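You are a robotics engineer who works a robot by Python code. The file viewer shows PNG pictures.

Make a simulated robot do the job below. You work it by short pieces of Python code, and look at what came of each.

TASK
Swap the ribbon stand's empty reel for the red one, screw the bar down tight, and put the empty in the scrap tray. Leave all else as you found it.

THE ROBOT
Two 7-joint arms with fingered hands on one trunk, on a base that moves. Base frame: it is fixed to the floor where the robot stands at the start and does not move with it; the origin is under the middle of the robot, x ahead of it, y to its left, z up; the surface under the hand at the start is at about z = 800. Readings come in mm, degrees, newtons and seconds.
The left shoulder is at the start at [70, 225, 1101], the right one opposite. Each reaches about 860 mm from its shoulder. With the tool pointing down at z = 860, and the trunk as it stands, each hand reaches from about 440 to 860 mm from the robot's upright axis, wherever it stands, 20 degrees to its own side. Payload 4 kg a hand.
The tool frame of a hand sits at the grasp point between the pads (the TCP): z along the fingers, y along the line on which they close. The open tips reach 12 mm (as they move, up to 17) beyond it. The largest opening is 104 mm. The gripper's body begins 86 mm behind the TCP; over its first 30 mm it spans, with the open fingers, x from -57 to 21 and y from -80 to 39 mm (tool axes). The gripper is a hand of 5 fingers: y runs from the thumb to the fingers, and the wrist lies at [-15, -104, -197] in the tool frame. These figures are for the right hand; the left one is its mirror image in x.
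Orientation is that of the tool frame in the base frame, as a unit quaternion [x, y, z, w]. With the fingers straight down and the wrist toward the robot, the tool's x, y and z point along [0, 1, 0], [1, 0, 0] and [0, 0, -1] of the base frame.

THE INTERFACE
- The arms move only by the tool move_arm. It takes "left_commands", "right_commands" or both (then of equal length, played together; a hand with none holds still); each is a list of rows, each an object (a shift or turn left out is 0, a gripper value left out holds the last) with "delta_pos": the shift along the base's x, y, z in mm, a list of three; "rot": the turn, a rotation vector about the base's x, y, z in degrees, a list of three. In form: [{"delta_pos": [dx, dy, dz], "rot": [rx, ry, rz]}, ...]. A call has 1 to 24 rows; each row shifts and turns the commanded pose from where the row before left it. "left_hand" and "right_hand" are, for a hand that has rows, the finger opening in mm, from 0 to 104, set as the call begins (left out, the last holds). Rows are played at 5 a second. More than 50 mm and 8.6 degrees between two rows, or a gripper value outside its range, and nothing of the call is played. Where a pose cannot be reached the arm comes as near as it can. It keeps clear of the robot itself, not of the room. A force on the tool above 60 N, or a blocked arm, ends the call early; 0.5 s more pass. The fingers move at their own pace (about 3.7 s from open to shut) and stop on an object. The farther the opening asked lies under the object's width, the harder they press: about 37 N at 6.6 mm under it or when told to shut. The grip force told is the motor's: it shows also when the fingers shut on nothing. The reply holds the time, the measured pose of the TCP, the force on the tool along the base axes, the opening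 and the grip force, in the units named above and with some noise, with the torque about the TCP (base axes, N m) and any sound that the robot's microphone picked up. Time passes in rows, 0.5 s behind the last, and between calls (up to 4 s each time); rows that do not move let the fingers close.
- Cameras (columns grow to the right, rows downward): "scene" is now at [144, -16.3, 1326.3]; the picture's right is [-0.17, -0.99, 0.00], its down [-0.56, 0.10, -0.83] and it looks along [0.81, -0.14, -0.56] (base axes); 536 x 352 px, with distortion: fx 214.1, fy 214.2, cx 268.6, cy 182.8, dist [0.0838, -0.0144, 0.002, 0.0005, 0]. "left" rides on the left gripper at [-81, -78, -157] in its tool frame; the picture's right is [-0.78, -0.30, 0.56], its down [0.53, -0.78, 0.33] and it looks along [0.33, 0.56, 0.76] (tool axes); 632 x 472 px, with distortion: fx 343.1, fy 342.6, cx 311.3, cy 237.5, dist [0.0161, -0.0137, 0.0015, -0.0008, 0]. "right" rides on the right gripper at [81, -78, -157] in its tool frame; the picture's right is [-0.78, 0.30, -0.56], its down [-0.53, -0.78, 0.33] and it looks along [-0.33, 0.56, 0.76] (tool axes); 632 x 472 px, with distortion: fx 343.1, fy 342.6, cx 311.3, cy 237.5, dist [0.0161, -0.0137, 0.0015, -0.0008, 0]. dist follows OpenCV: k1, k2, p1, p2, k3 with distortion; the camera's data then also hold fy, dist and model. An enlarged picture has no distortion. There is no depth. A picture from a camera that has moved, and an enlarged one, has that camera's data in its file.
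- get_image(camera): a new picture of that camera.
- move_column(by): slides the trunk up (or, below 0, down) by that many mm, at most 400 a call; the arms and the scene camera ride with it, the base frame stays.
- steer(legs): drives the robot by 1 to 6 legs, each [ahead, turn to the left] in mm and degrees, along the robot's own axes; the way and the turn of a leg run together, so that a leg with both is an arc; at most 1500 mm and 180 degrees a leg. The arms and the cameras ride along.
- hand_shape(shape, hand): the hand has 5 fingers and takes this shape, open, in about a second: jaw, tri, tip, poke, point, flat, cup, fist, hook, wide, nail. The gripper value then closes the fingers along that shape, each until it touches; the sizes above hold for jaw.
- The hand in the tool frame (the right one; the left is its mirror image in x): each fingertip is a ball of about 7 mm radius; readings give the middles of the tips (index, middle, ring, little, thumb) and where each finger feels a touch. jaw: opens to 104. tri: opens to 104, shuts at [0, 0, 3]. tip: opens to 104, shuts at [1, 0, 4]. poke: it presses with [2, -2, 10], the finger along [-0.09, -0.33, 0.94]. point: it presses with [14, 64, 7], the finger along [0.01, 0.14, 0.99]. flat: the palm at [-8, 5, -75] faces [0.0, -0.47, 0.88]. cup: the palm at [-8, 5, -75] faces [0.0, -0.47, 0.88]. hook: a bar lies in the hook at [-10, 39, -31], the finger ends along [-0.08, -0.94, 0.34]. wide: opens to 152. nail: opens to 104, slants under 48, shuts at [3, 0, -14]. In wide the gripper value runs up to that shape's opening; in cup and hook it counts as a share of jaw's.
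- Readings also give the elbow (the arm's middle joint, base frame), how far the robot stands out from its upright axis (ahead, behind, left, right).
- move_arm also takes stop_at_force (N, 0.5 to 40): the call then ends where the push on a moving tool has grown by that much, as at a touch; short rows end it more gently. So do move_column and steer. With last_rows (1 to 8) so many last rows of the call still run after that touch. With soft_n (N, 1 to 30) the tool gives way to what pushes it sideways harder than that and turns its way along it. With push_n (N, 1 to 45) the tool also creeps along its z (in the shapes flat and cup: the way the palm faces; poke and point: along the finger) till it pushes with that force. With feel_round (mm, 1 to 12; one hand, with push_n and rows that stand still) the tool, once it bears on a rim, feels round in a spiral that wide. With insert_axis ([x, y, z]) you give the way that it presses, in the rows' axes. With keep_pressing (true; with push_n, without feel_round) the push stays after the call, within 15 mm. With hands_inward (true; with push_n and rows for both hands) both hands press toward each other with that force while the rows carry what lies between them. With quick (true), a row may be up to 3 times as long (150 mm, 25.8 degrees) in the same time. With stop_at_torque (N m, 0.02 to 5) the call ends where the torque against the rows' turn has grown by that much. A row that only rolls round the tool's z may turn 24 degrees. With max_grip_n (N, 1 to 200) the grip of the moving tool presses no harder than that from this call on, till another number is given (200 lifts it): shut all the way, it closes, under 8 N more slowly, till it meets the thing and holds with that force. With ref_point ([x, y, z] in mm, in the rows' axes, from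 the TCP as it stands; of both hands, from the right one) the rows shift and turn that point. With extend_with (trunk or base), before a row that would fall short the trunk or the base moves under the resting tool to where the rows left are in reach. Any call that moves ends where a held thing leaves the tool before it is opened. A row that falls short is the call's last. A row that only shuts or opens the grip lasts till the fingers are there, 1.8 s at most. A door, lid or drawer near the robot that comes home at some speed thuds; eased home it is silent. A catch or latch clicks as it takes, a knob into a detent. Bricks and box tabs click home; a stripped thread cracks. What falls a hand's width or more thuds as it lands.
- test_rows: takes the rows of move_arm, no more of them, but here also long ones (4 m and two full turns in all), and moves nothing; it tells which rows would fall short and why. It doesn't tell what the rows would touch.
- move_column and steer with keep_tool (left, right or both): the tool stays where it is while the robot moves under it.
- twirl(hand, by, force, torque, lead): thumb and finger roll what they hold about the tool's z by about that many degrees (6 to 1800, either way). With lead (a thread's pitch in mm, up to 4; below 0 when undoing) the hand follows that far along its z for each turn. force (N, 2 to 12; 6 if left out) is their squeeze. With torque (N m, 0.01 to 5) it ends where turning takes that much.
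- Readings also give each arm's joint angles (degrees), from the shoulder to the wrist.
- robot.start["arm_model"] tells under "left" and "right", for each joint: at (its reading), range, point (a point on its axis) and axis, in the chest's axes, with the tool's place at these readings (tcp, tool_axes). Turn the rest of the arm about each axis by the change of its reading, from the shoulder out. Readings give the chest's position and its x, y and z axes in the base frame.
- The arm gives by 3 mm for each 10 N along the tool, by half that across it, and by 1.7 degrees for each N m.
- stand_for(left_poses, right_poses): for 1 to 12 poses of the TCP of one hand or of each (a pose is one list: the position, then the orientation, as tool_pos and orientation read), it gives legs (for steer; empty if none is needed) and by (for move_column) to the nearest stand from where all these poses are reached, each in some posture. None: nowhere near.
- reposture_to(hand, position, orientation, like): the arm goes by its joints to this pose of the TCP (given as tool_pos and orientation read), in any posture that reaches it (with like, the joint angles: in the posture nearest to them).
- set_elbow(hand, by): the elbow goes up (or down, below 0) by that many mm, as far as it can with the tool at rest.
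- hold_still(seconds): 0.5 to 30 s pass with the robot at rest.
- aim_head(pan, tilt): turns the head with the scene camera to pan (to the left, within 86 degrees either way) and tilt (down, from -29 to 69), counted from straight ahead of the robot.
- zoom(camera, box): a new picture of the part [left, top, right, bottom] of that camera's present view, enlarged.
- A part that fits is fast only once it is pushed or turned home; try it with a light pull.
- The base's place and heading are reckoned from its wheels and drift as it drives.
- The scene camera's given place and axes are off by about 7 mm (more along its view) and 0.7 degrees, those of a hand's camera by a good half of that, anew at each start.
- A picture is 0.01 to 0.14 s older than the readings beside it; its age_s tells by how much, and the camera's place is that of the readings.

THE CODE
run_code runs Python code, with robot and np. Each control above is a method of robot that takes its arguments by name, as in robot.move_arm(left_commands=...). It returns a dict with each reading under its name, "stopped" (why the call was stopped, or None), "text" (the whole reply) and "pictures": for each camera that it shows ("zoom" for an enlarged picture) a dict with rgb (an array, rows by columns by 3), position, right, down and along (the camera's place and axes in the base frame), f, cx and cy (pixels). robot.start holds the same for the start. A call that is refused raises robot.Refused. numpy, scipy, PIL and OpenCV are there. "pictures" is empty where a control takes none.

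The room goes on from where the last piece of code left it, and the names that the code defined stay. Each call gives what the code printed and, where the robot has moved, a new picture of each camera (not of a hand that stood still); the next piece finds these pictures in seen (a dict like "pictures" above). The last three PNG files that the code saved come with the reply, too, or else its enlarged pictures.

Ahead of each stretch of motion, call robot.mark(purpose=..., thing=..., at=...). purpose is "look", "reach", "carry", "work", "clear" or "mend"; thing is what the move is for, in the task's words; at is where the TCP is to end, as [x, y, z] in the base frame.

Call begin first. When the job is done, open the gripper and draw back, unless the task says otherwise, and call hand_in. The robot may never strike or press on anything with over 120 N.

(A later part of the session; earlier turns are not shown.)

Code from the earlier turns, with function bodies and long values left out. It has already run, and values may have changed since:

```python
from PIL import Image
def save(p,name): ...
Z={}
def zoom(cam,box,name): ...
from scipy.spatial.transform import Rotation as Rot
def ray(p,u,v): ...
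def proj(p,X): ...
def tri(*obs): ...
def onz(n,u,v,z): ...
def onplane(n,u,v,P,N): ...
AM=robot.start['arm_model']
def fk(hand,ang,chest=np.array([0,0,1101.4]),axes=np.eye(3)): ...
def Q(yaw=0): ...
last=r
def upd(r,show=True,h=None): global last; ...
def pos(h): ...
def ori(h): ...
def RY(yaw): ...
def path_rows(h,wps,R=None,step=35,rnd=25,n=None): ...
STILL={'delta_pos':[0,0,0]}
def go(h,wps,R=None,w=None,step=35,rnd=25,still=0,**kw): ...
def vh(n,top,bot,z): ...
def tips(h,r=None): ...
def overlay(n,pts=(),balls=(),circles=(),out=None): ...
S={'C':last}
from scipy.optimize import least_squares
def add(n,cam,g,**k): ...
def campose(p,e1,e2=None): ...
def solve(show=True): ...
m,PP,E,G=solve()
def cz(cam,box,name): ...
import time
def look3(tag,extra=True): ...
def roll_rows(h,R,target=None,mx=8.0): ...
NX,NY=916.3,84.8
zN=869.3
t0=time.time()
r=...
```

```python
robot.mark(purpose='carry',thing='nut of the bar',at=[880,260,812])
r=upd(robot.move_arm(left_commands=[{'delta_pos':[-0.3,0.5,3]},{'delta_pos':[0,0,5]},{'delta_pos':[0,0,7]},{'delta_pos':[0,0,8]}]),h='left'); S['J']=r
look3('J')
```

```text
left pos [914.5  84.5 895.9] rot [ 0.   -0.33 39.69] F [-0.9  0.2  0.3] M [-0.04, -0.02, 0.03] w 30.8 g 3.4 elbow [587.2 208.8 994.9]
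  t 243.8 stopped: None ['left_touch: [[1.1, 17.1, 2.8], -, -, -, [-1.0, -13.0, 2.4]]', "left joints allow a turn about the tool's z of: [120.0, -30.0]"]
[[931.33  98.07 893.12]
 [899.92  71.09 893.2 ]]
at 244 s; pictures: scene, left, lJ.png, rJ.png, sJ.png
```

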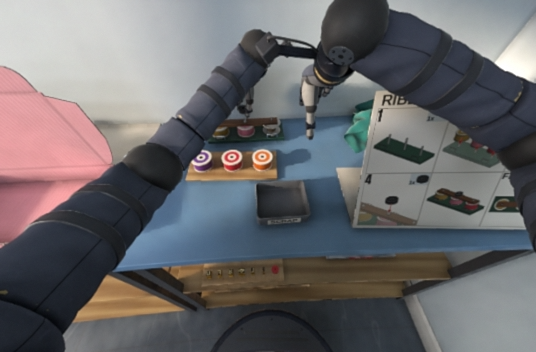

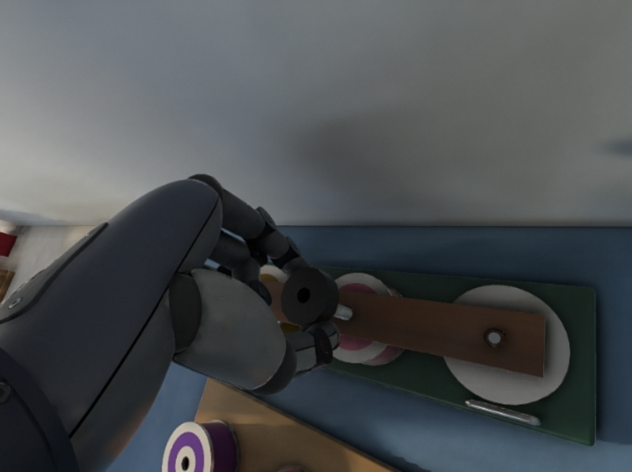

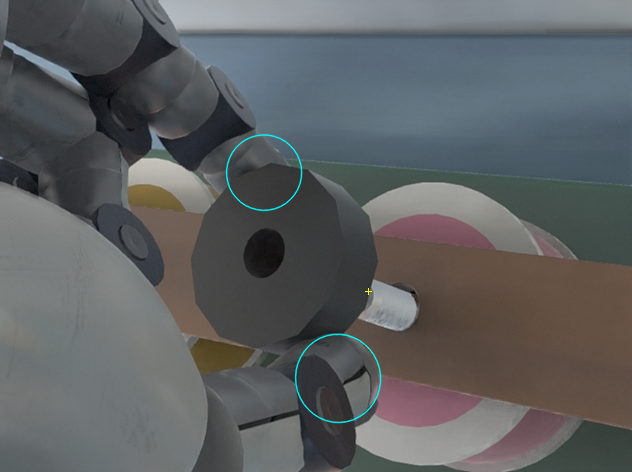

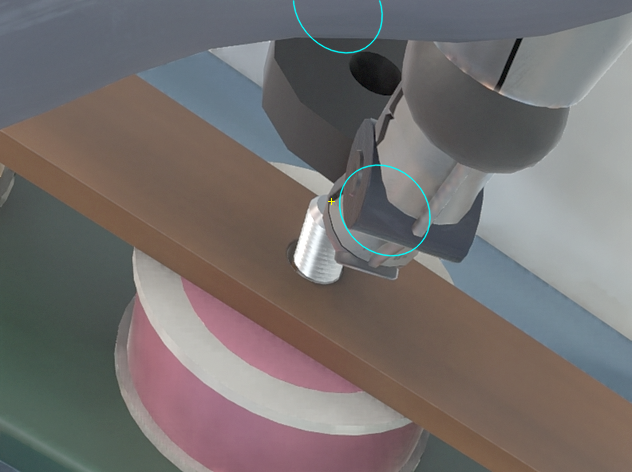

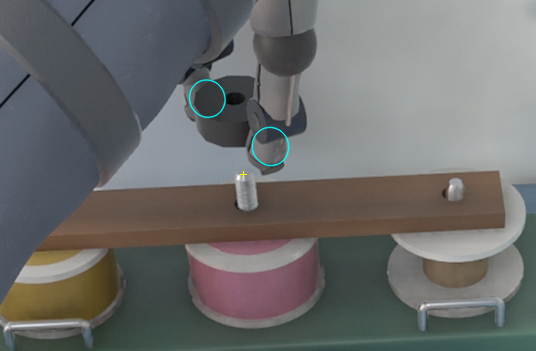

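```python
r=go('left',[[888,256,892],[888,256,828]],R=RY(20),step=25,rnd=30)
r=upd(robot.move_arm(left_commands=[{'delta_pos':[0,0,-3]}]*3+[{'delta_pos':[0,0,-2]}]*8,stop_at_force=2.5),h='left'); S['K']=r
cz('left',[240,215,400,365],'lK'); cz('scene',[160,105,225,160],'sK')
T=tips('left'); print(T[[0,4]])
for n in ('lK','sK'): overlay(n,balls=[T[0],T[4]])
```

```text
left pos [885.6 256.6 828.1] rot [ 0.41  0.41 20.36] F [0.4 0.2 0.1] M [-0.02, 0.0, -0.01] w 27.1 g 3.8 elbow [521.8 365.8 929.2]
  t 246.4 stopped: None ['left_touch: [[-0.9, 17.1, 3.5], -, -, -, [-0.8, -13.1, 3.5]]', "left joints allow a turn about the tool's z of: [100.0, -90.0]"]
left pos [887.8 256.6 812. ] rot [ 0.41  0.41 20.36] F [0.1 0.  0.4] M [0.01, -0.01, 0.0] w 26.8 g 4.3 elbow [515.  366.8 924.6]
  t 248.6 stopped: stopped in row 9 (left hand): the force on the tool changed by as much as was asked; the commanded pose now lies on the row's line, as far along as the tool got ['left_touch: [[0.4, 17.7, 5.2], -, -, -, [-1.4, -13.4, 2.9]]', "left joints allow a turn about the tool's z of: [100.0, -80.0]", "stopped in row 9 (left hand): the force on the tool changed by as much as was asked; the commanded pose now lies on the row's line, as far along as the tool got"]
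[[908.32 263.61 807.77]
 [869.94 248.93 809.3 ]]
at 249 s; pictures: scene, left, lK.png, sK.png
```

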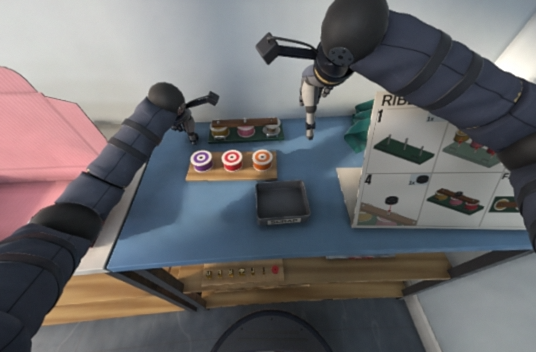

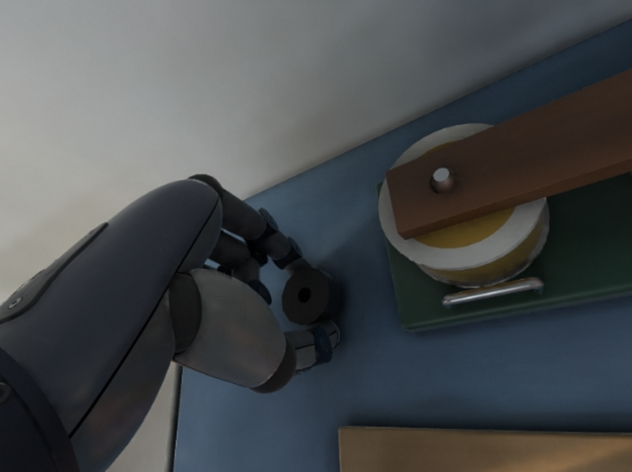

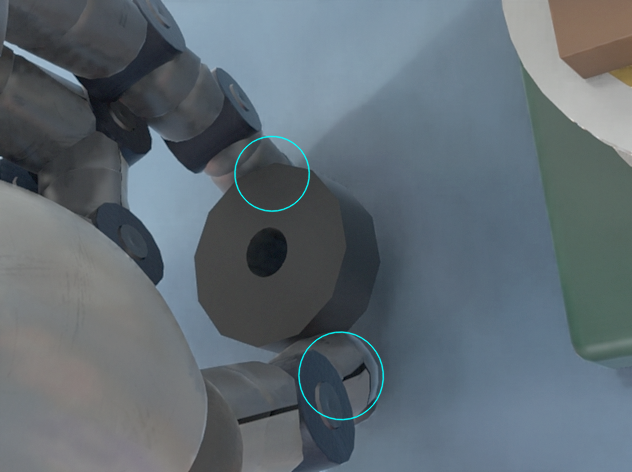

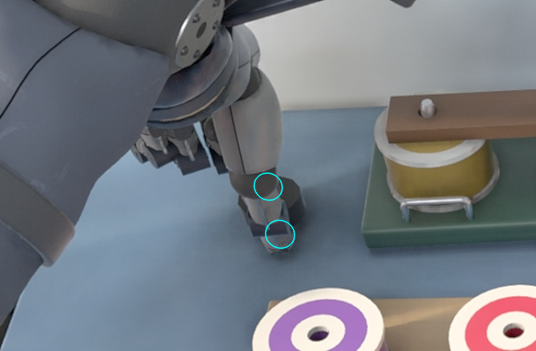

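```python
robot.mark(purpose='clear',thing='nut of the bar',at=[895,215,885])
r=upd(robot.move_arm(left_commands=[STILL]+path_rows('left',[[888,256,875],[897,205,890]],RY(10),step=25),left_hand=48),h='left')
robot.mark(purpose='reach',thing='bar',at=[913,124,851])
r=upd(robot.hand_shape(shape='tri',hand='left'),h='left'); print(r['left_fingertips'],r['stands out']); S['L']=r
Z['sBc']=campose(Z['sceneB'],E['scene'])
for top,bot in [((114,163),(125,176)),((66,238),(92,245))]:
    print(onz('sBc',*bot,800),vh('sBc',bot,top,800))
cz('scene',[170,105,290,160],'sL'); overlay('sL',pts=[PP[k] for k in PP])
cz('left',[300,130,600,360],'lL'); overlay('lL',pts=[PP[k] for k in PP])
cz('right',[10,5,270,220],'rL'); overlay('rL',pts=[PP[k] for k in PP])
```

```text
left pos [895.8 204.3 890.4] rot [ 0.   -0.16 10.14] F [ 0.1  0.  -0.8] M [0.01, -0.03, 0.01] w 49.1 g 0.0 elbow [546.6 345.8 954.2]
  t 251.3 stopped: None ["left joints allow a turn about the tool's z of: [100.0, -90.0]"]
left pos [895.8 204.3 890.1] rot [ 0.   -0.16 10.14] F [ 0.4 -0.4  0.2] M [0.04, 0.02, 0.02] w 96.5 g 0.0 elbow [546.6 345.8 954.2]
  t 252.2 stopped: None []
[[-7.8, 58.1, 2.9], [9.3, 52.7, 3.7], [24.2, -6.8, -54.4], [35.9, -7.5, -62.0], [0.3, -58.6, 2.7]] [761.0, 270.0, 423.0, 446.0]
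[733.43 419.05 800.  ] (np.float64(-53.70000000002585), np.float64(0.4867857289988445))
[532.83 409.17 800.  ] (np.float64(-59.90000000002726), np.float64(7.291739503136157))
at 252 s; pictures: scene, left, sL.png, lL.png, rL.png
```

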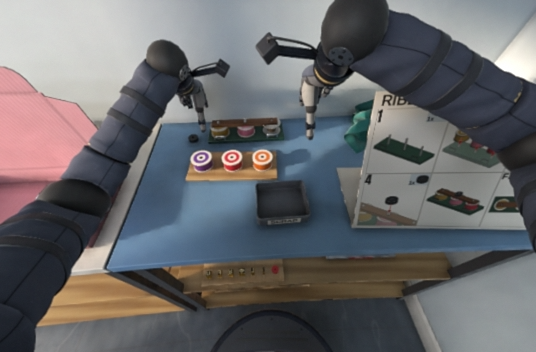

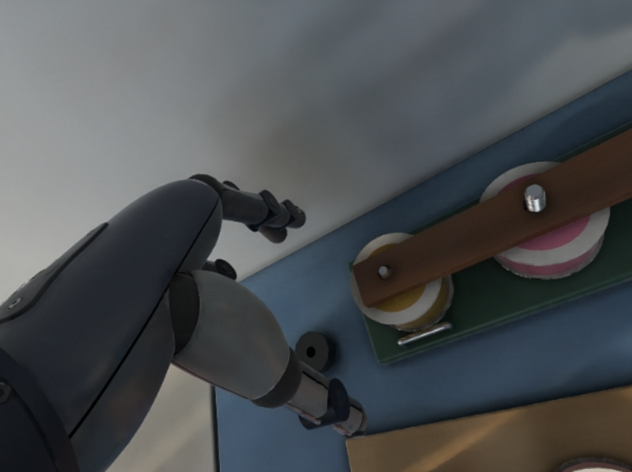

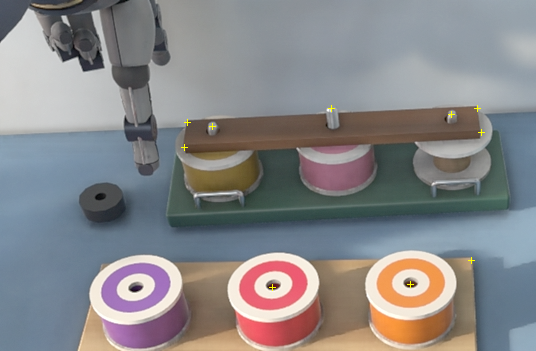

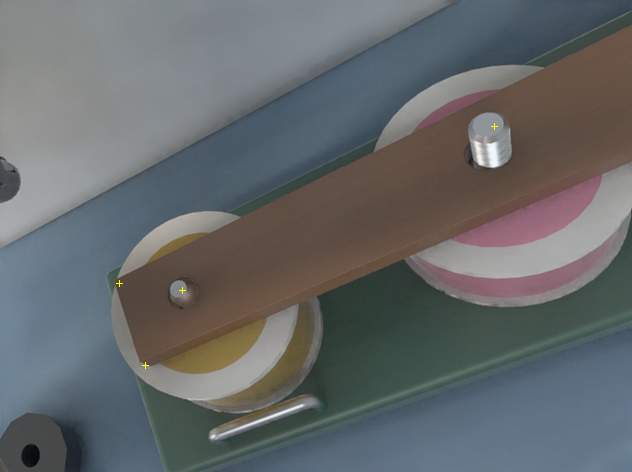

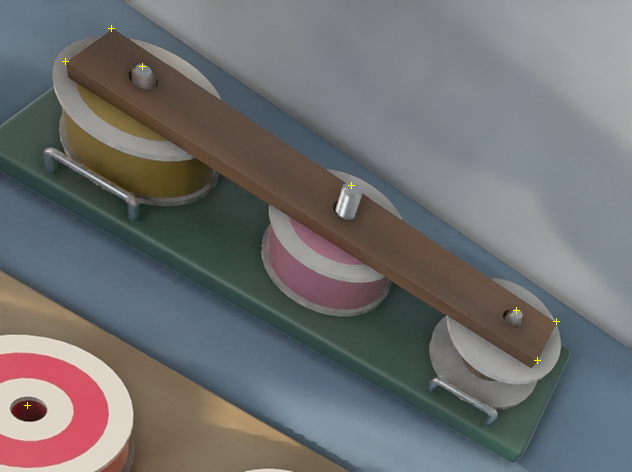

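```python
r=go('left',[[913.2,124.7,888],[913.2,124.7,852]],R=RY(4.1),w=48,step=18,rnd=20,still=1); S['M']=r; print(r['left_fingertips'])
cz('left',[230,160,470,380],'lM'); cz('right',[30,10,190,140],'rM'); cz('scene',[200,95,280,145],'sM')
T=tips('left'); print(T)
for n in ('lM','rM','sM'): overlay(n,pts=[PP[k] for k in PP],balls=[T[0],T[1],T[4]])
```

```text
left pos [913.  124.1 852.1] rot [-0.41  0.08  3.89] F [0.1 0.3 0.2] M [0.01, 0.0, 0.01] w 47.6 g 0.0 elbow [560.6 296.2 948.5]
  t 254.4 stopped: None ["left joints allow a turn about the tool's z of: [80.0, -70.0]"]
[[-8.4, 31.0, 4.4], [8.7, 30.6, 3.0], [24.2, -6.8, -54.4], [36.6, -8.5, -62.5], [0.2, -31.5, 2.9]]
[[944.49 117.79 847.71]
 [942.94 134.83 848.99]
 [904.64 148.17 906.34]
 [902.11 160.48 914.36]
 [881.56 122.14 849.25]]
at 254 s; pictures: scene, left, lM.png, rM.png, sM.png
```

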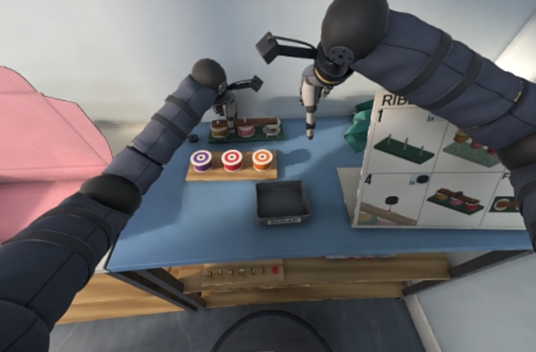

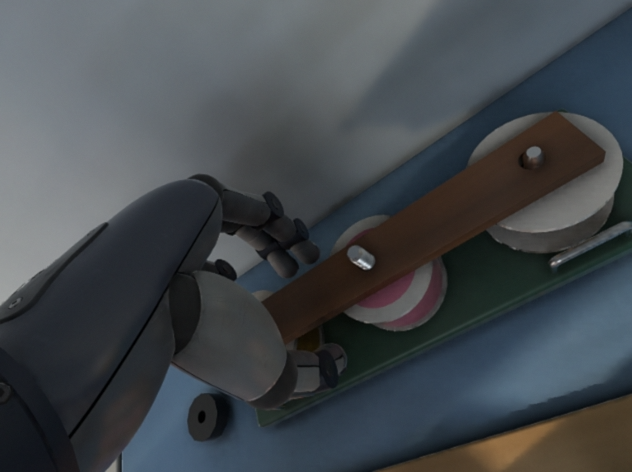

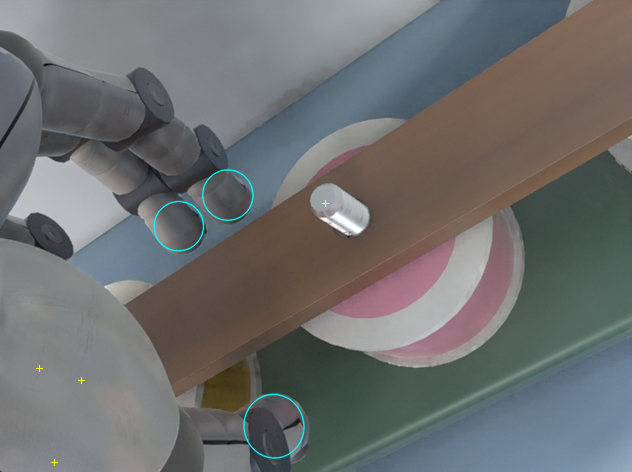

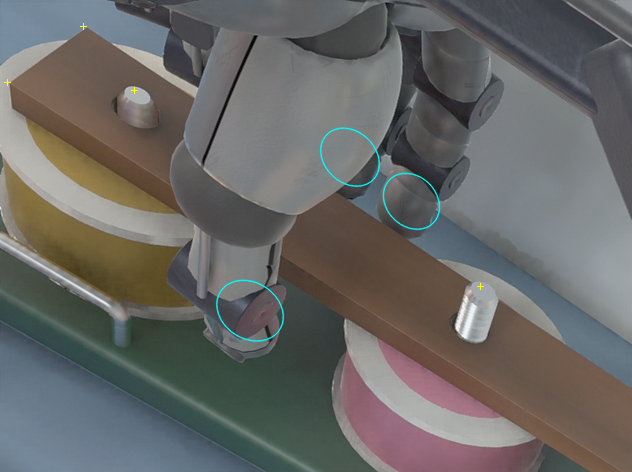

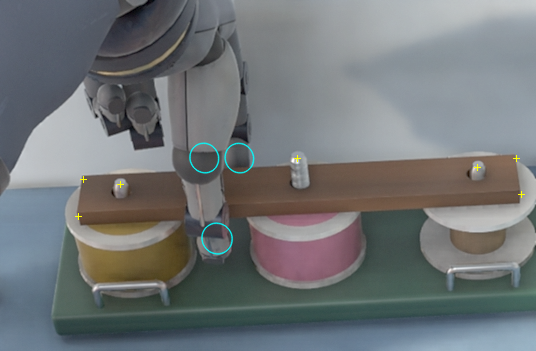

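```python
r=upd(robot.move_arm(left_commands=[STILL,STILL],left_hand=0,max_grip_n=22),h='left'); S['N']=r; print(r['left_fingertips'])
cz('left',[250,90,632,380],'lN'); cz('right',[10,5,270,220],'rN'); cz('scene',[200,95,290,150],'sN')
T=tips('left'); print(T)
for n in ('lN','rN','sN'): overlay(n,pts=[PP[k] for k in PP],balls=[T[0],T[1],T[4]])
```

```text
left pos [913.  124.4 852. ] rot [-0.41  0.08  3.89] F [0.2 0.1 0.5] M [0.04, -0.01, -0.02] w 10.6 g 22.0 elbow [560.6 296.2 948.5]
  t 256.5 stopped: None ['left_mean force: [-0.01, 0.26, 0.03]', 'left_touch: [[-10.2, 16.2, -23.3], -, -, -, [-1.3, -12.5, -30.9]]', 'right_mean force: [0.04, -0.08, 0.12]', "left joints allow a turn about the tool's z of: [80.0, -70.0]"]
[[-8.2, 5.9, 1.1], [9.2, 2.9, -1.1], [24.6, -7.8, -62.6], [36.2, -7.5, -66.9], [-1.8, -2.1, -2.3]]
[[919.44 116.61 850.95]
 [915.27 133.78 853.03]
 [903.62 148.86 914.44]
 [903.14 160.48 918.66]
 [911.03 122.48 854.32]]
at 257 s; pictures: scene, left, lN.png, rN.png, sN.png
```

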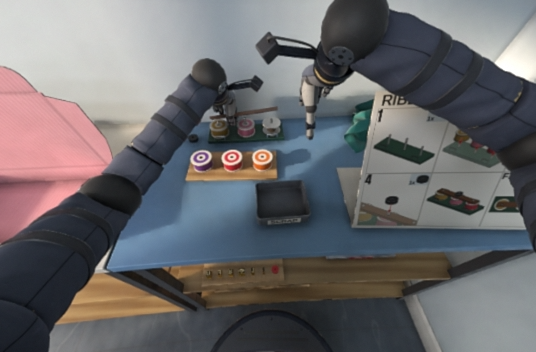

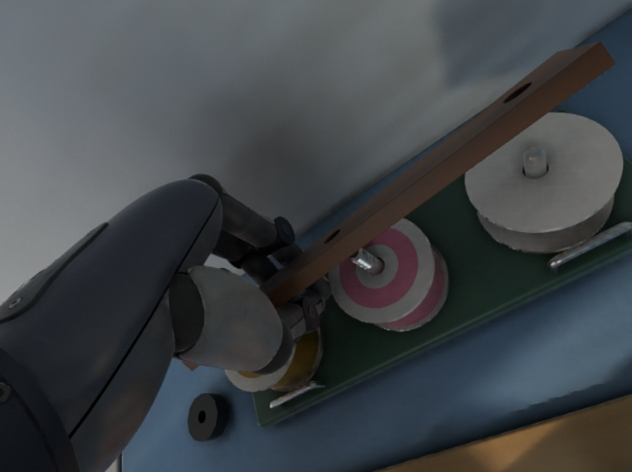

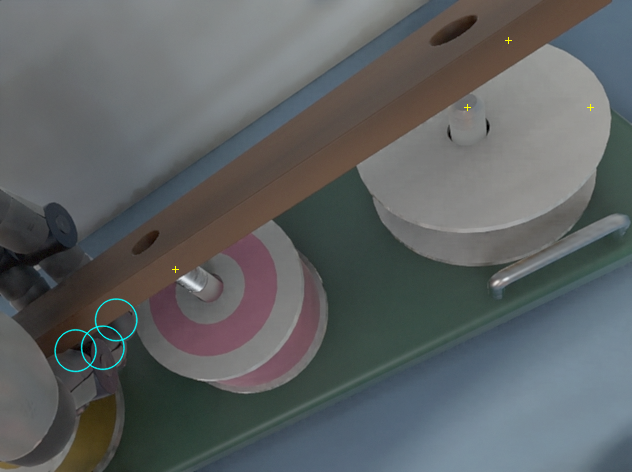

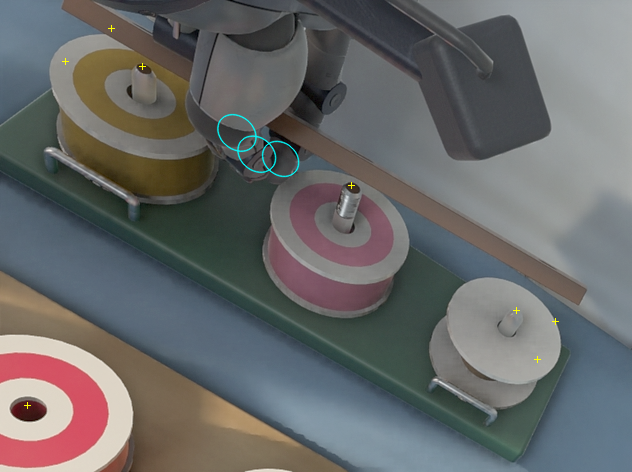

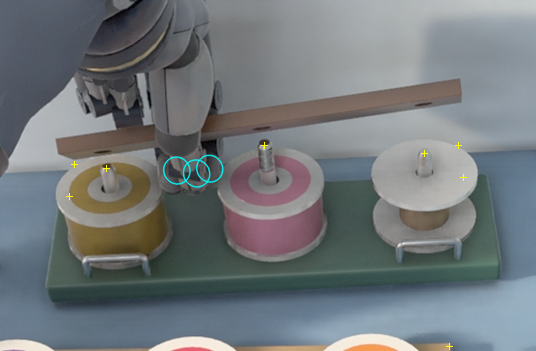

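```python
Z['lN0']=campose(seen['left'],E['left'])
a=tri(('sN',459,79),('rN',587,289),('lN0',599,42)); b=tri(('sN',460,95),('rN',579,305),('lN0',615,63)); c=tri(('sN',57,152),('rN',61,10),('lN0',193,369))
print(a,b,c)
def fitbar(obs,x0):
    def res(x):
        R=Rot.from_euler('yxz',x[3:],degrees=True)
        return np.concatenate([proj(Z[n],x[:3]+R.apply(p))-[u,v] for n,p,u,v in obs])
    s=least_squares(res,x0); print('bar centre',s.x[:3],'roll,pitch,yaw',s.x[3:],'rms',np.sqrt(np.mean(s.fun**2))); return s.x
FRt,FRb,BRt,FLt,FLb,BLt=[-14,-105,4],[-14,-105,-4],[14,-105,4],[-14,105,4],[-14,105,-4],[14,105,4]
xb=fitbar([('sN',FRt,459,79),('rN',FRt,587,289),('lN0',FRt,599,42),('sN',FRb,460,95),('rN',FRb,579,305),('lN0',FRb,615,63),('lN0',BRt,558,51),('sN',FLb,57,152),('sN',FLt,56,138),('rN',FLb,61,10),('lN',[0,0,4],146,242),('lN',[0,-85,4],453,30)],np.array([916,85,880,45,0,4.]))
# heights of the stand
print('base thickness',vh('sL',(168,213),(170,226),812),vh('sN',(47,286),(50,304),812))
cz('right',[165,115,275,220],'rO'); cz('scene',[200,95,290,150],'sO'); cz('left',[450,90,632,280],'lO')
pR=PP['pR']
for n in ('rO','sO','lO'): overlay(n,circles=[([pR[0],pR[1],843.5],29),([pR[0],pR[1],811.5],29),(PP['red'],29)])
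print(robot.get_image(camera='scene')['text'])
```

```text
(array([917.89, -18.64, 905.63]), [1.0, 1.6, 0.6]) (array([912.17, -19.54, 900.41]), [1.2, 1.7, 0.8]) (array([897.05, 189.49, 876.67]), [1.7, 2.0, 0.6])
bar centre [915.67  84.46 880.82] roll,pitch,yaw [49.3  -6.1   4.54] rms 4.673878349207364
base thickness (np.float64(12.099999999989109), np.float64(1.9989313670327467)) (np.float64(12.799999999989268), np.float64(2.3391181275660418))
taken
at 257 s; pictures: rO.png, sO.png, lO.png
```

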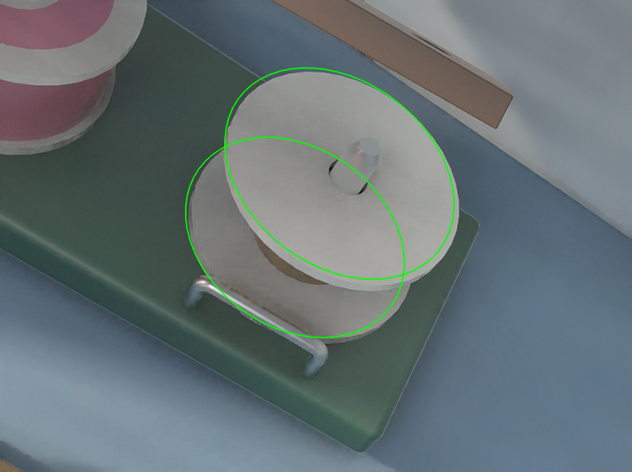

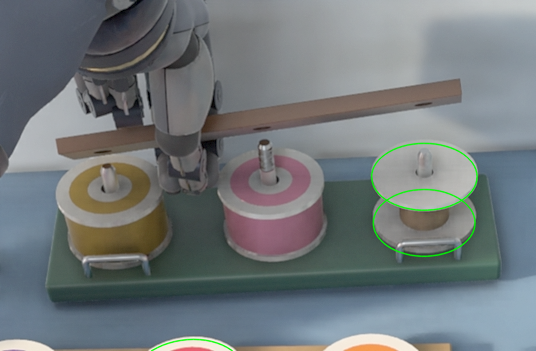

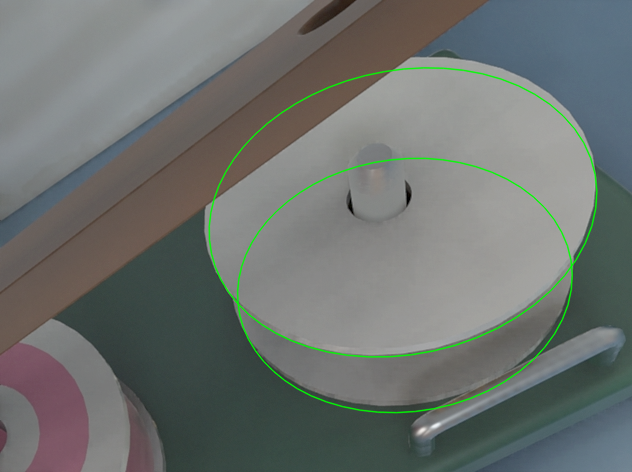

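```python
robot.mark(purpose='carry',thing='bar',at=[885,300,888])
r=go('left',[[913,124.5,892],[885,300,888]],step=20,rnd=15); S['P']=r; print(r['left_fingertips'])
cz('right',[165,115,275,220],'rP'); cz('scene',[150,85,290,175],'sP')
for n in ('rP','sP'): overlay(n,circles=[([pR[0],pR[1],843.5],29.5),(PP['red'],29.5)])
```

```text
left pos [882.8 300.3 888.5] rot [-0.49  0.    3.89] F [ 0.8 -0.1 -0.6] M [0.02, 0.03, -0.01] w 0.2 g 22.2 elbow [512.7 405.  959.5]
  t 260.0 stopped: None ['left_touch: [[-8.4, 10.3, -27.3], -, -, -, [1.0, -4.2, -30.8]]', "left joints allow a turn about the tool's z of: [90.0, -110.0]"]
[[-8.0, 2.5, 2.6], [10.2, -8.0, -2.6], [24.4, -3.8, -65.6], [37.5, -4.6, -70.5], [-0.3, 5.3, -2.3]]
at 260 s; pictures: scene, left, rP.png, sP.png
```

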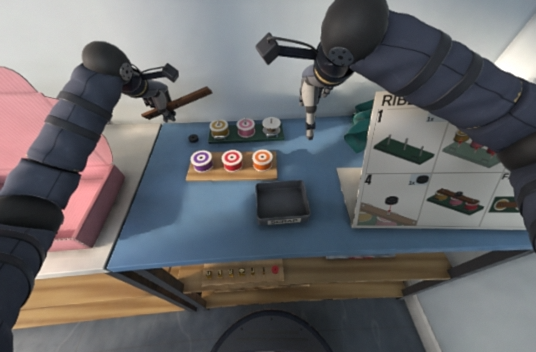

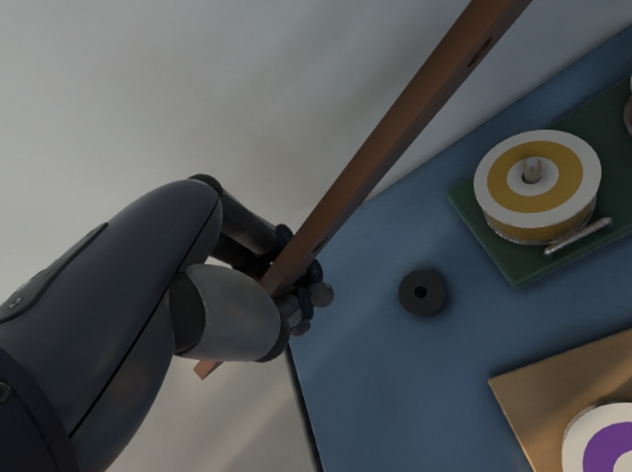

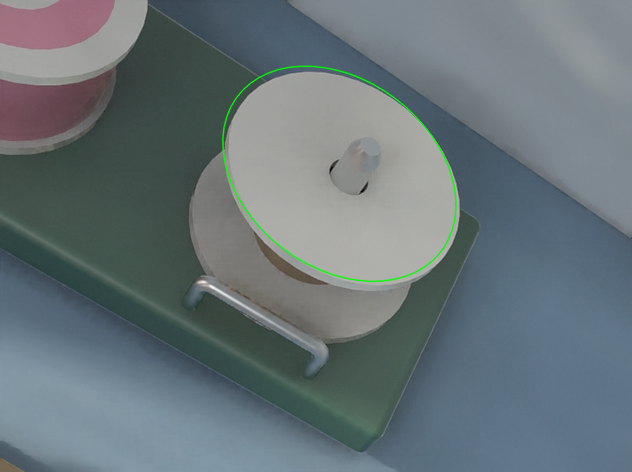

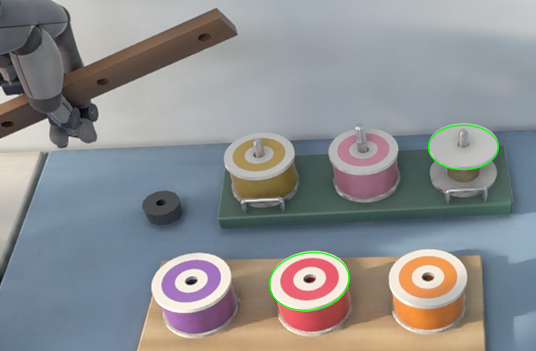

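```python
Z['lP0']=campose(seen['left'],E['left'])
cz('scene',[135,75,220,131],'sP2'); overlay('sP2',balls=tips('left')[[0,1,4]])
Z['rP0']=campose(robot.get_image(camera='right')['pictures']['right'],E['right']); overlay('rP0')
cz('left',[170,190,390,390],'lP2'); overlay('lP2')
```

```text
at 260 s; pictures: sP2.png, rP0.png, lP2.png
```

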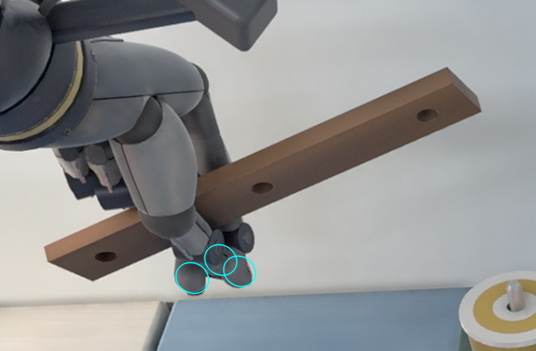

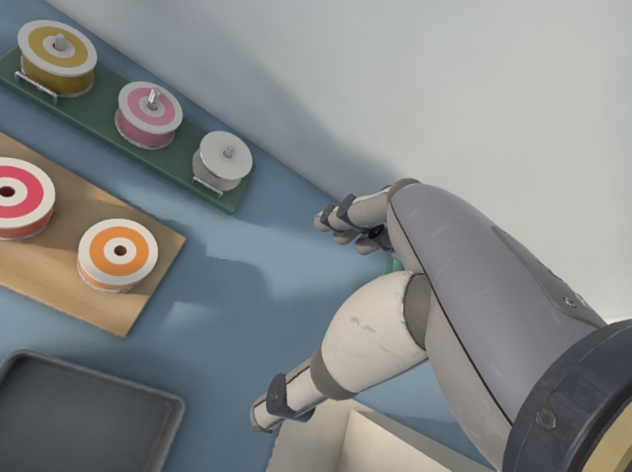

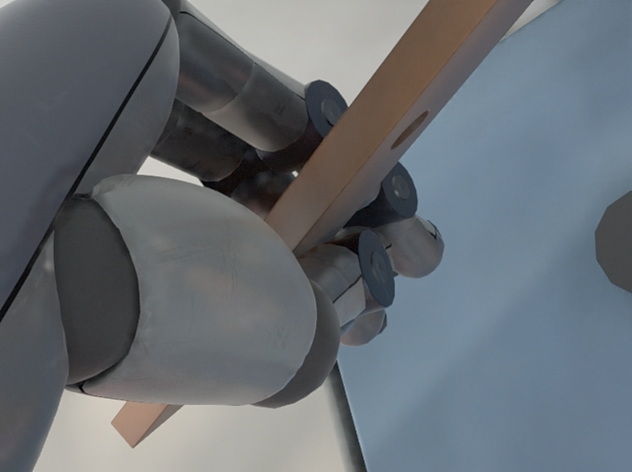

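```python
BRb,BLb=[14,-105,-4],[14,105,-4]
xb=fitbar([('sP2',FRt,447,67),('sP2',FRb,451,81),('sP2',BRb,482,111),('sP2',FLt,44,246),('sP2',FLb,46,259),('sP2',BLb,93,281),('sP2',[0,0,-4],262,188),('sP2',[0,-85,-4],427,116),('sP2',[0,85,-4],105,256),
 ('lP2',FLt,110,423),('lP2',FLb,133,447),('lP2',[0,0,-4],409,130),('lP0',[0,-85,-4],480,52)],np.array([895,260,925,80,-10,20.]))
Rb=Rot.from_euler('yxz',xb[3:],degrees=True)
for nm,p in [('FRt',FRt),('BRt',BRt),('BRb',BRb),('BLb',BLb)]: print(nm,xb[:3]+Rb.apply(p))
print('in tool',ori('left').inv().apply(xb[:3]-pos('left')))
print('wall',onz('rP0',60,5,799),onz('rP0',340,200,799))
```

```text
bar centre [888.88 266.54 933.25] roll,pitch,yaw [ 58.58 -19.39   8.18] rms 1.336477271894635
FRt [898.45 172.57 981.36]
BRt [914.03 166.79 958.82]
BRb [907.47 164.45 954.88]
BLb [879.3  360.52 885.15]
in tool [-34.47   3.76 -44.46]
wall [992.99 226.88 799.  ] [1013.29 -172.71  799.  ]
at 260 s; pictures: none, as the robot has not moved
```

```python
print('guide',tri(('rO',201,285),('lO',420,431)),tri(('rO',321,352),('lO',609,334)))
robot.mark(purpose='reach',thing='empty reel',at=[922,0,843])
r=upd(robot.hand_shape(shape='tri',hand='right'),h='right')
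r=go('right',[[900,-8,925],[921,-0.4,885]],R=RY(4),w=80,step=30,still=1); S['Q']=r; print(r['right_fingertips'],r['left_fingertips'],r['left_gripper_force'])
cz('right',[190,190,430,420],'rQ'); cz('left',[330,0,632,330],'lQ'); cz('scene',[135,70,300,150],'sQ')
T=tips('right'); print(T)
for n in ('rQ','lQ','sQ'): overlay(n,pts=[PP[k] for k in ('pL','pC','pR')],balls=T[[0,1,4]],circles=[([pR[0],pR[1],843.5],29.5)])
```

```text
guide (array([890.34,  12.04, 814.98]), [0.0, 0.0]) (array([891.92, -20.36, 817.82]), [0.4, 0.4])
right pos [752.1 -79.5 989.2] rot [0.08 0.08 0.  ] F [0.6 0.6 0.4] M [0.01, -0.01, 0.01] w 102.1 g 0.1 elbow [ 570.3 -372.4 1067.8]
  t 260.9 stopped: None ['left_touch: [[-10.7, 8.5, -27.1], -, -, -, [0.2, -3.5, -31.2]]']
right pos [919.3  -1.5 888.6] rot [-0.24 -0.08  3.65] F [ 1.3 -0.5 -0.3] M [0.02, 0.0, 0.01] w 80.6 g 0.0 elbow [ 601.3 -246.4 1046.5]
  t 263.4 stopped: None ['left_touch: [[-8.9, 9.8, -27.6], -, [26.5, -7.7, -46.3], -, [0.6, -3.6, -31.2]]', "right joints allow a turn about the tool's z of: [50.0, -30.0]"]
[[7.6, 47.9, 4.0], [-8.8, 47.5, 4.0], [-24.9, -7.1, -54.6], [-37.7, -7.7, -62.2], [-0.4, -47.9, 3.4]] [[-9.5, -0.1, 3.3], [10.7, -8.1, -2.3], [24.4, -3.8, -65.6], [37.5, -4.6, -70.5], [0.3, 5.2, -0.9]] 15.5
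[[966.63   9.12 884.63]
 [967.27  -7.28 884.7 ]
 [913.71 -26.57 943.3 ]
 [913.92 -39.35 950.95]
 [871.53  -4.96 885.14]]
at 263 s; pictures: scene, right, rQ.png, lQ.png, sQ.png
```

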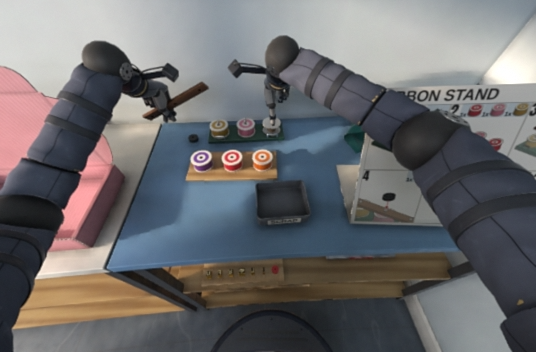

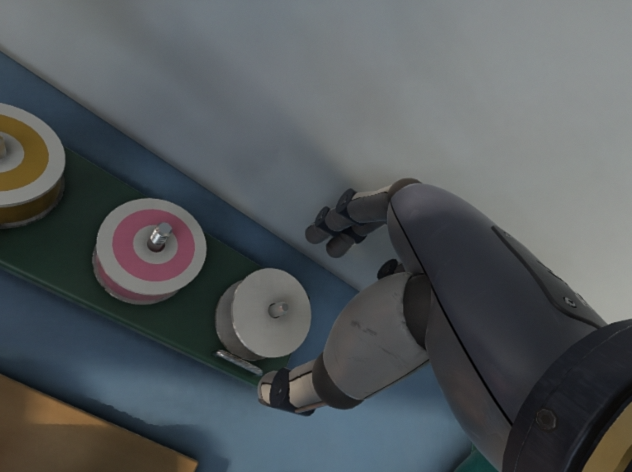

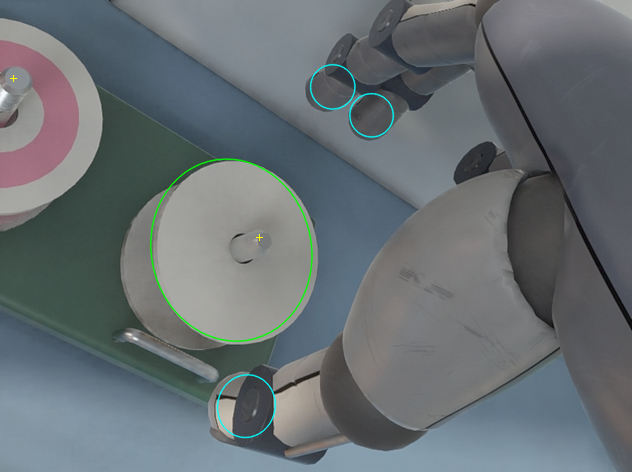

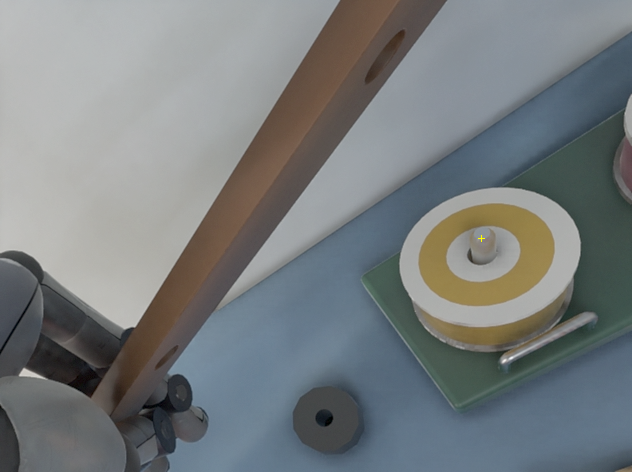

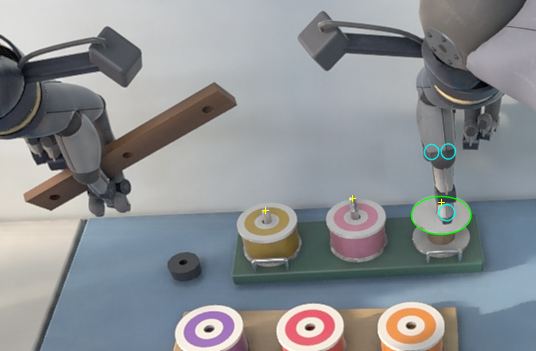

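```python
Z['sQ0']=campose(seen['scene'],E['scene'])
a=Z['sceneB']['rgb'][70:250,320:536]; b=seen['scene']['rgb'][70:250,320:536]
Image.fromarray(np.hstack([a,b]).astype('uint8')).resize((216*2*3,540),Image.LANCZOS).save('cmp.png')
cz('scene',[320,65,536,240],'sQ2'); overlay('sQ2')
P,T=fk('right',last['right_joint angles'],np.array(last['chest position']),last['chest axes']); print(np.array(P),last['right_joint angles'])
print('card BL before',onz('sBc',353,226,799),'now',onz('sQ0',349,222,799))
Z['r00']=campose(Z['right0'],E['right']); BL=onz('r00',229,393,799); print(BL,onplane('r00',483,153,BL,np.array([0.01,-1,0])))
```

```text
[[ 277.66 -153.97 1103.82]
 [ 277.69 -223.97 1103.84]
 [ 374.05 -236.14 1085.06]
 [ 602.58 -245.74 1046.93]
 [ 681.09 -182.38 1055.3 ]
 [ 815.67  -23.13 1085.91]
 [ 848.72  -21.22 1042.01]
 [ 919.03   -2.36  888.62]] [79.0, 7.1, -72.2, 59.9, -135.0, 72.9, -131.9]
card BL before [ 575.77 -198.93  799.  ] now [ 587.78 -192.15  799.  ]
[ 569.23 -196.67  799.  ] [ 720.73 -195.16 1062.85]
at 263 s; pictures: cmp.png, sQ2.png
```

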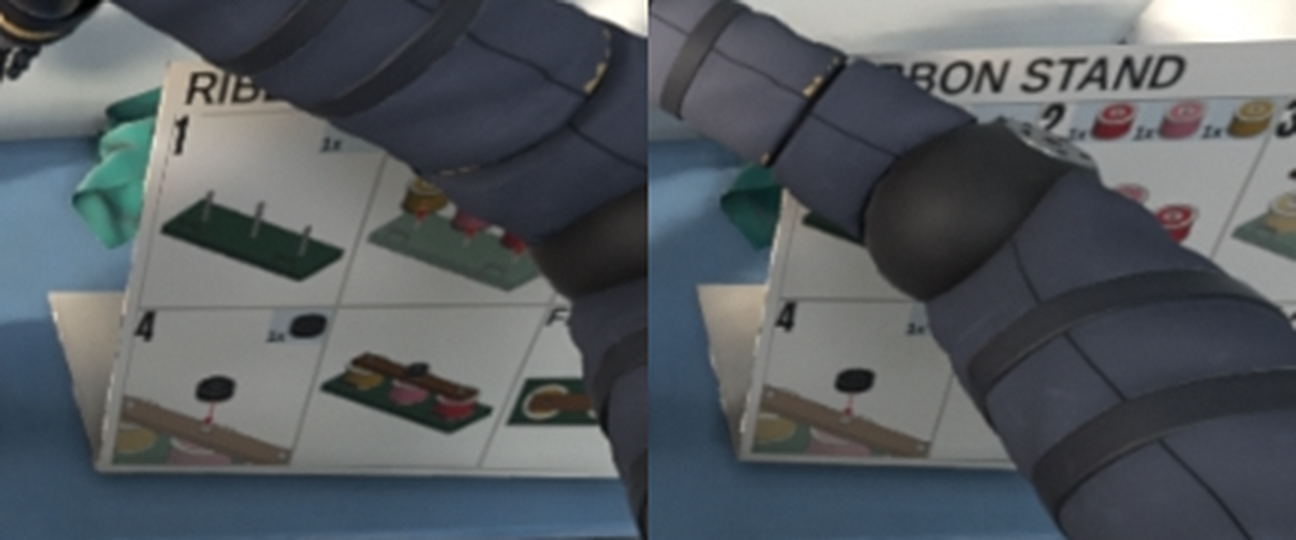

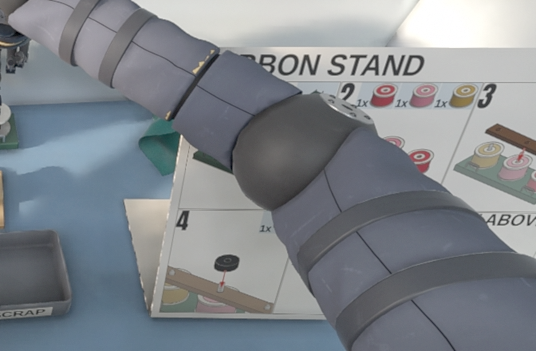

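```python
cb=np.array([586,-191,799.]); ct=np.array([734,-188,1063.]); ce=np.array([-0.01,-1,0.])*450
CARD=np.array([cb+(ct-cb)*a+ce*b for a in np.linspace(0,1,31) for b in np.linspace(0,1,46)])
def segd(A,B,X):
    t=np.clip((X-A)@(B-A)/((B-A)@(B-A)),0,1); return np.min(np.linalg.norm(X-(A+t[:,None]*(B-A)),axis=1))
def clear(P): return min(segd(P[1],P[3],CARD),segd(P[3],P[5],CARD),segd(P[4],P[5],CARD),segd(P[5],P[7],CARD))
def ik(h,p,R,q0,ez=None):
    ch=np.array(last['chest position']); lo,hi=np.array(AM[h]['range']).T
    def res(q):
        P,T=fk(h,q,ch); e=[*(P[7]-p),*(3*Rot.from_matrix(T@R.as_matrix().T).as_rotvec(degrees=True))]
        if ez is not None: e.append(0.2*(P[3][2]-ez))
        return np.r_[e,0.01*(q-q0)]
    s=least_squares(res,np.clip(q0,lo+.1,hi-.1),bounds=(lo,hi)); return s.x,np.linalg.norm(s.fun[:6]),fk(h,s.x,ch)[0]
q0=np.array(last['right_joint angles'])
print('now',clear(P))
for p in ([919,-2,888],[922,0,842],[780,-10,900],[640,-30,890],[640,-30,830],[773,115,835]):
    print(p)
    for ez in (880,920,960,1000,1050,1100,1150,1200):
        q,e,PP_=ik('right',np.array(p,float),RY(4),q0,ez); print('   ',ez,'err %.1f'%e,'elbow',PP_[3].round(),'clear %.0f'%clear(PP_),q.round())
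```

```text
now 38.93591583690159
[919, -2, 888]
    880 err 5.2 elbow [ 577. -198.  966.] clear 51 [  62.   -2.  -38.   63. -164.   82. -149.]
    920 err 3.0 elbow [ 578. -196.  969.] clear 53 [  63.   -3.  -38.   61. -164.   82. -149.]
    960 err 0.8 elbow [ 580. -194.  973.] clear 55 [  64.   -3.  -38.   60. -164.   82. -149.]
    1000 err 0.0 elbow [ 591. -222. 1000.] clear 41 [  70.    2.  -52.   60. -151.   79. -141.]
    1050 err 0.0 elbow [ 603. -248. 1050.] clear 38 [  80.    7.  -74.   60. -134.   72. -131.]
    1100 err 0.0 elbow [ 607. -254. 1100.] clear 49 [  89.    9.  -93.   60. -119.   63. -125.]
    1150 err 0.0 elbow [ 604. -242. 1150.] clear 76 [  99.    6. -112.   60. -103.   54. -120.]
    1200 err 0.0 elbow [ 594. -209. 1200.] clear 111 [ 109.   -0. -135.   60.  -82.   41. -120.]
[922, 0, 842]
    880 err 4.3 elbow [ 571. -200.  953.] clear 46 [  60.   -2.  -41.   59. -164.   76. -148.]
    920 err 2.1 elbow [ 572. -197.  956.] clear 48 [  61.   -2.  -41.   58. -164.   76. -148.]
    960 err 0.0 elbow [ 574. -196.  960.] clear 49 [  62.   -2.  -42.   57. -163.   76. -147.]
    1000 err 0.0 elbow [ 591. -230. 1000.] clear 31 [  70.    4.  -63.   57. -146.   72. -136.]
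    1050 err 0.0 elbow [ 603. -245. 1050.] clear 32 [  80.    7.  -84.   57. -129.   64. -127.]
    1100 err 0.0 elbow [ 608. -242. 1100.] clear 44 [  90.    6. -104.   57. -114.   55. -121.]
    1150 err 0.0 elbow [ 605. -218. 1150.] clear 72 [ 100.    2. -126.   57.  -96.   44. -117.]
    1200 err 0.6 elbow [ 594. -178. 1188.] clear 105 [ 108.   -6. -147.   58.  -74.   32. -118.]
[780, -10, 900]
    880 err 1.4 elbow [ 543. -242.  908.] clear 71 [  51.    5.  -42.  100. -164.  105. -138.]
    920 err 0.0 elbow [ 551. -254.  920.] clear 69 [  54.    8.  -45.  100. -161.  104. -135.]
    960 err 0.0 elbow [ 568. -289.  960.] clear 71 [  62.   14.  -56.  100. -150.   99. -125.]
    1000 err 0.0 elbow [ 579. -311. 1000.] clear 77 [  70.   18.  -66.  100. -142.   94. -117.]
    1050 err 0.0 elbow [ 587. -326. 1050.] clear 85 [  79.   21.  -78.  100. -134.   87. -109.]
    1100 err 0.0 elbow [ 590. -331. 1100.] clear 95 [  89.   22.  -90.  100. -127.   80. -103.]
    1150 err 0.0 elbow [ 589. -325. 1150.] clear 108 [  99.   21. -102.  100. -120.   72.  -97.]
    1200 err 0.0 elbow [ 582. -310. 1200.] clear 124 [ 109.   18. -115.  100. -114.   62.  -92.]
[640, -30, 890]
    880 err 5.4 elbow [ 530. -317.  911.] clear 103 [  51.   19.  -57.  130. -154.  115. -114.]
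    920 err 1.3 elbow [ 540. -321.  928.] clear 102 [  54.   20.  -60.  129. -151.  115. -110.]
    960 err 0.0 elbow [ 554. -335.  960.] clear 106 [  61.   23.  -66.  129. -145.  112. -103.]
    1000 err 0.0 elbow [ 565. -349. 1000.] clear 115 [  69.   26.  -74.  129. -139.  107.  -96.]
    1050 err 0.0 elbow [ 575. -358. 1050.] clear 131 [  79.   27.  -83.  129. -134.  100.  -89.]
    1100 err 0.0 elbow [ 579. -360. 1100.] clear 151 [  89.   28.  -93.  129. -129.   93.  -83.]
    1150 err 0.0 elbow [ 578. -354. 1150.] clear 158 [ 100.   26. -103.  129. -125.   85.  -77.]
    1200 err 0.0 elbow [ 572. -340. 1200.] clear 158 [ 109.   24. -112.  129. -122.   77.  -71.]
[640, -30, 830]
    880 err 0.0 elbow [ 500. -323.  880.] clear 114 [  43.   21.  -60.  127. -163.  109. -115.]
    920 err 0.0 elbow [ 525. -344.  920.] clear 111 [  52.   24.  -69.  127. -155.  106. -106.]
    960 err 0.0 elbow [ 545. -355.  960.] clear 113 [  61.   27.  -78.  127. -150.  102.  -98.]
    1000 err 0.0 elbow [ 560. -361. 1000.] clear 118 [  70.   28.  -86.  127. -145.   97.  -91.]
    1050 err 0.0 elbow [ 574. -360. 1050.] clear 126 [  80.   28.  -96.  127. -140.   91.  -83.]
    1100 err 0.0 elbow [ 583. -351. 1100.] clear 138 [  90.   26. -106.  127. -136.   85.  -75.]
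    1150 err 0.0 elbow [ 586. -333. 1150.] clear 153 [ 100.   22. -116.  127. -133.   78.  -68.]
    1200 err 0.0 elbow [ 583. -306. 1200.] clear 155 [ 110.   17. -125.  127. -131.   69.  -61.]
[773, 115, 835]
    880 err 2.3 elbow [ 554. -180.  929.] clear 91 [  56.   -5.  -60.   82. -164.   93. -122.]
    920 err 0.5 elbow [ 556. -178.  931.] clear 92 [  56.   -5.  -61.   82. -164.   94. -122.]
    960 err 0.0 elbow [ 574. -194.  960.] clear 88 [  63.   -2.  -69.   82. -156.   91. -114.]
    1000 err 0.0 elbow [ 591. -206. 1000.] clear 90 [  71.    0.  -79.   82. -146.   87. -107.]
    1050 err 0.0 elbow [ 603. -210. 1050.] clear 100 [  81.    1.  -91.   82. -136.   80.  -99.]
    1100 err 0.0 elbow [ 608. -204. 1100.] clear 118 [  90.   -0. -103.   82. -126.   73.  -92.]
    1150 err 0.0 elbow [ 603. -187. 1150.] clear 142 [ 100.   -3. -115.   82. -117.   64.  -86.]
    1200 err 0.0 elbow [ 586. -155. 1200.] clear 180 [ 109.   -9. -128.   82. -106.   52.  -81.]
at 263 s; pictures: none, as the robot has not moved
```

```python
for p,yaw in (([919,-2,888],-5),([920,-1,885],-15),([921,0,870],-28),([922,0,842],-28),([922,0,842],-35),([850,-5,900],-28),([780,-10,900],-25),([640,-30,890],-15),([640,-30,830],-15),([773,115,835],-28)):
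    o=[]
    for ez in (960,1000,1050,1100,1150):
        q,e,PP_=ik('right',np.array(p,float),RY(yaw),q0,ez); o.append((ez,round(float(e),1),round(float(clear(PP_)))))
    print(p,yaw,o,q.round())
print(robot.test_rows(right_commands=[{'delta_pos':[2,1,-3],'rot':[0,0,-32]},{'delta_pos':[0,0,-45]},{'delta_pos':[0,0,60]},{'delta_pos':[-282,-30,0]},{'delta_pos':[0,0,-70]},{'delta_pos':[0,0,70]},{'delta_pos':[133,145,0]},{'delta_pos':[0,0,-68]}])['text'])
```

```text
[919, -2, 888] -5 [(960, 1.4, 58), (1000, 0.0, 52), (1050, 0.0, 47), (1100, 0.0, 57), (1150, 0.0, 85)] [  99.    4. -113.   58. -105.   59. -111.]
[920, -1, 885] -15 [(960, 2.2, 67), (1000, 0.0, 70), (1050, 0.0, 57), (1100, 0.0, 67), (1150, 0.0, 96)] [  99.    0. -115.   55. -105.   64. -102.]
[921, 0, 870] -28 [(960, 3.0, 84), (1000, 0.9, 87), (1050, 0.0, 79), (1100, 0.0, 86), (1150, 0.0, 118)] [ 100.   -7. -125.   46.  -95.   66.  -92.]
[922, 0, 842] -28 [(960, 2.5, 82), (1000, 0.3, 86), (1050, 0.0, 77), (1100, 0.0, 88), (1150, 0.0, 127)] [ 101.  -12. -138.   45.  -84.   59.  -91.]
[922, 0, 842] -35 [(960, 3.3, 95), (1000, 1.0, 99), (1050, 0.0, 93), (1100, 0.0, 104), (1150, 0.3, 147)] [ 101.  -17. -147.   39.  -73.   61.  -89.]
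[850, -5, 900] -28 [(960, 1.1, 73), (1000, 0.0, 69), (1050, 0.0, 69), (1100, 0.0, 81), (1150, 0.0, 105)] [  99.    6. -105.   73. -115.   83.  -81.]
[780, -10, 900] -25 [(960, 1.1, 74), (1000, 0.0, 74), (1050, 0.0, 84), (1100, 0.0, 98), (1150, 0.0, 116)] [  99.   12. -102.   93. -117.   90.  -73.]
[640, -30, 890] -15 [(960, 6.9, 110), (1000, 3.1, 112), (1050, 0.0, 119), (1100, 0.0, 140), (1150, 0.0, 160)] [  99.   20. -102.  125. -120.   97.  -59.]
[640, -30, 830] -15 [(960, 0.0, 101), (1000, 0.0, 107), (1050, 0.0, 119), (1100, 0.0, 132), (1150, 0.0, 148)] [ 100.   16. -114.  123. -125.   89.  -52.]
[773, 115, 835] -28 [(960, 0.3, 116), (1000, 0.0, 112), (1050, 0.0, 121), (1100, 0.0, 144), (1150, 0.0, 180)] [ 100.  -15. -118.   69. -105.   80.  -64.]
every row is in reach
right fingertips at the last pose, as now bent (base frame): [[818.0, 100.0, 827.0], [810.0, 85.0, 827.0], [755.0, 96.0, 886.0], [748.0, 86.0, 893.0], [730.0, 138.0, 828.0]]
at 263 s; pictures: scene
```

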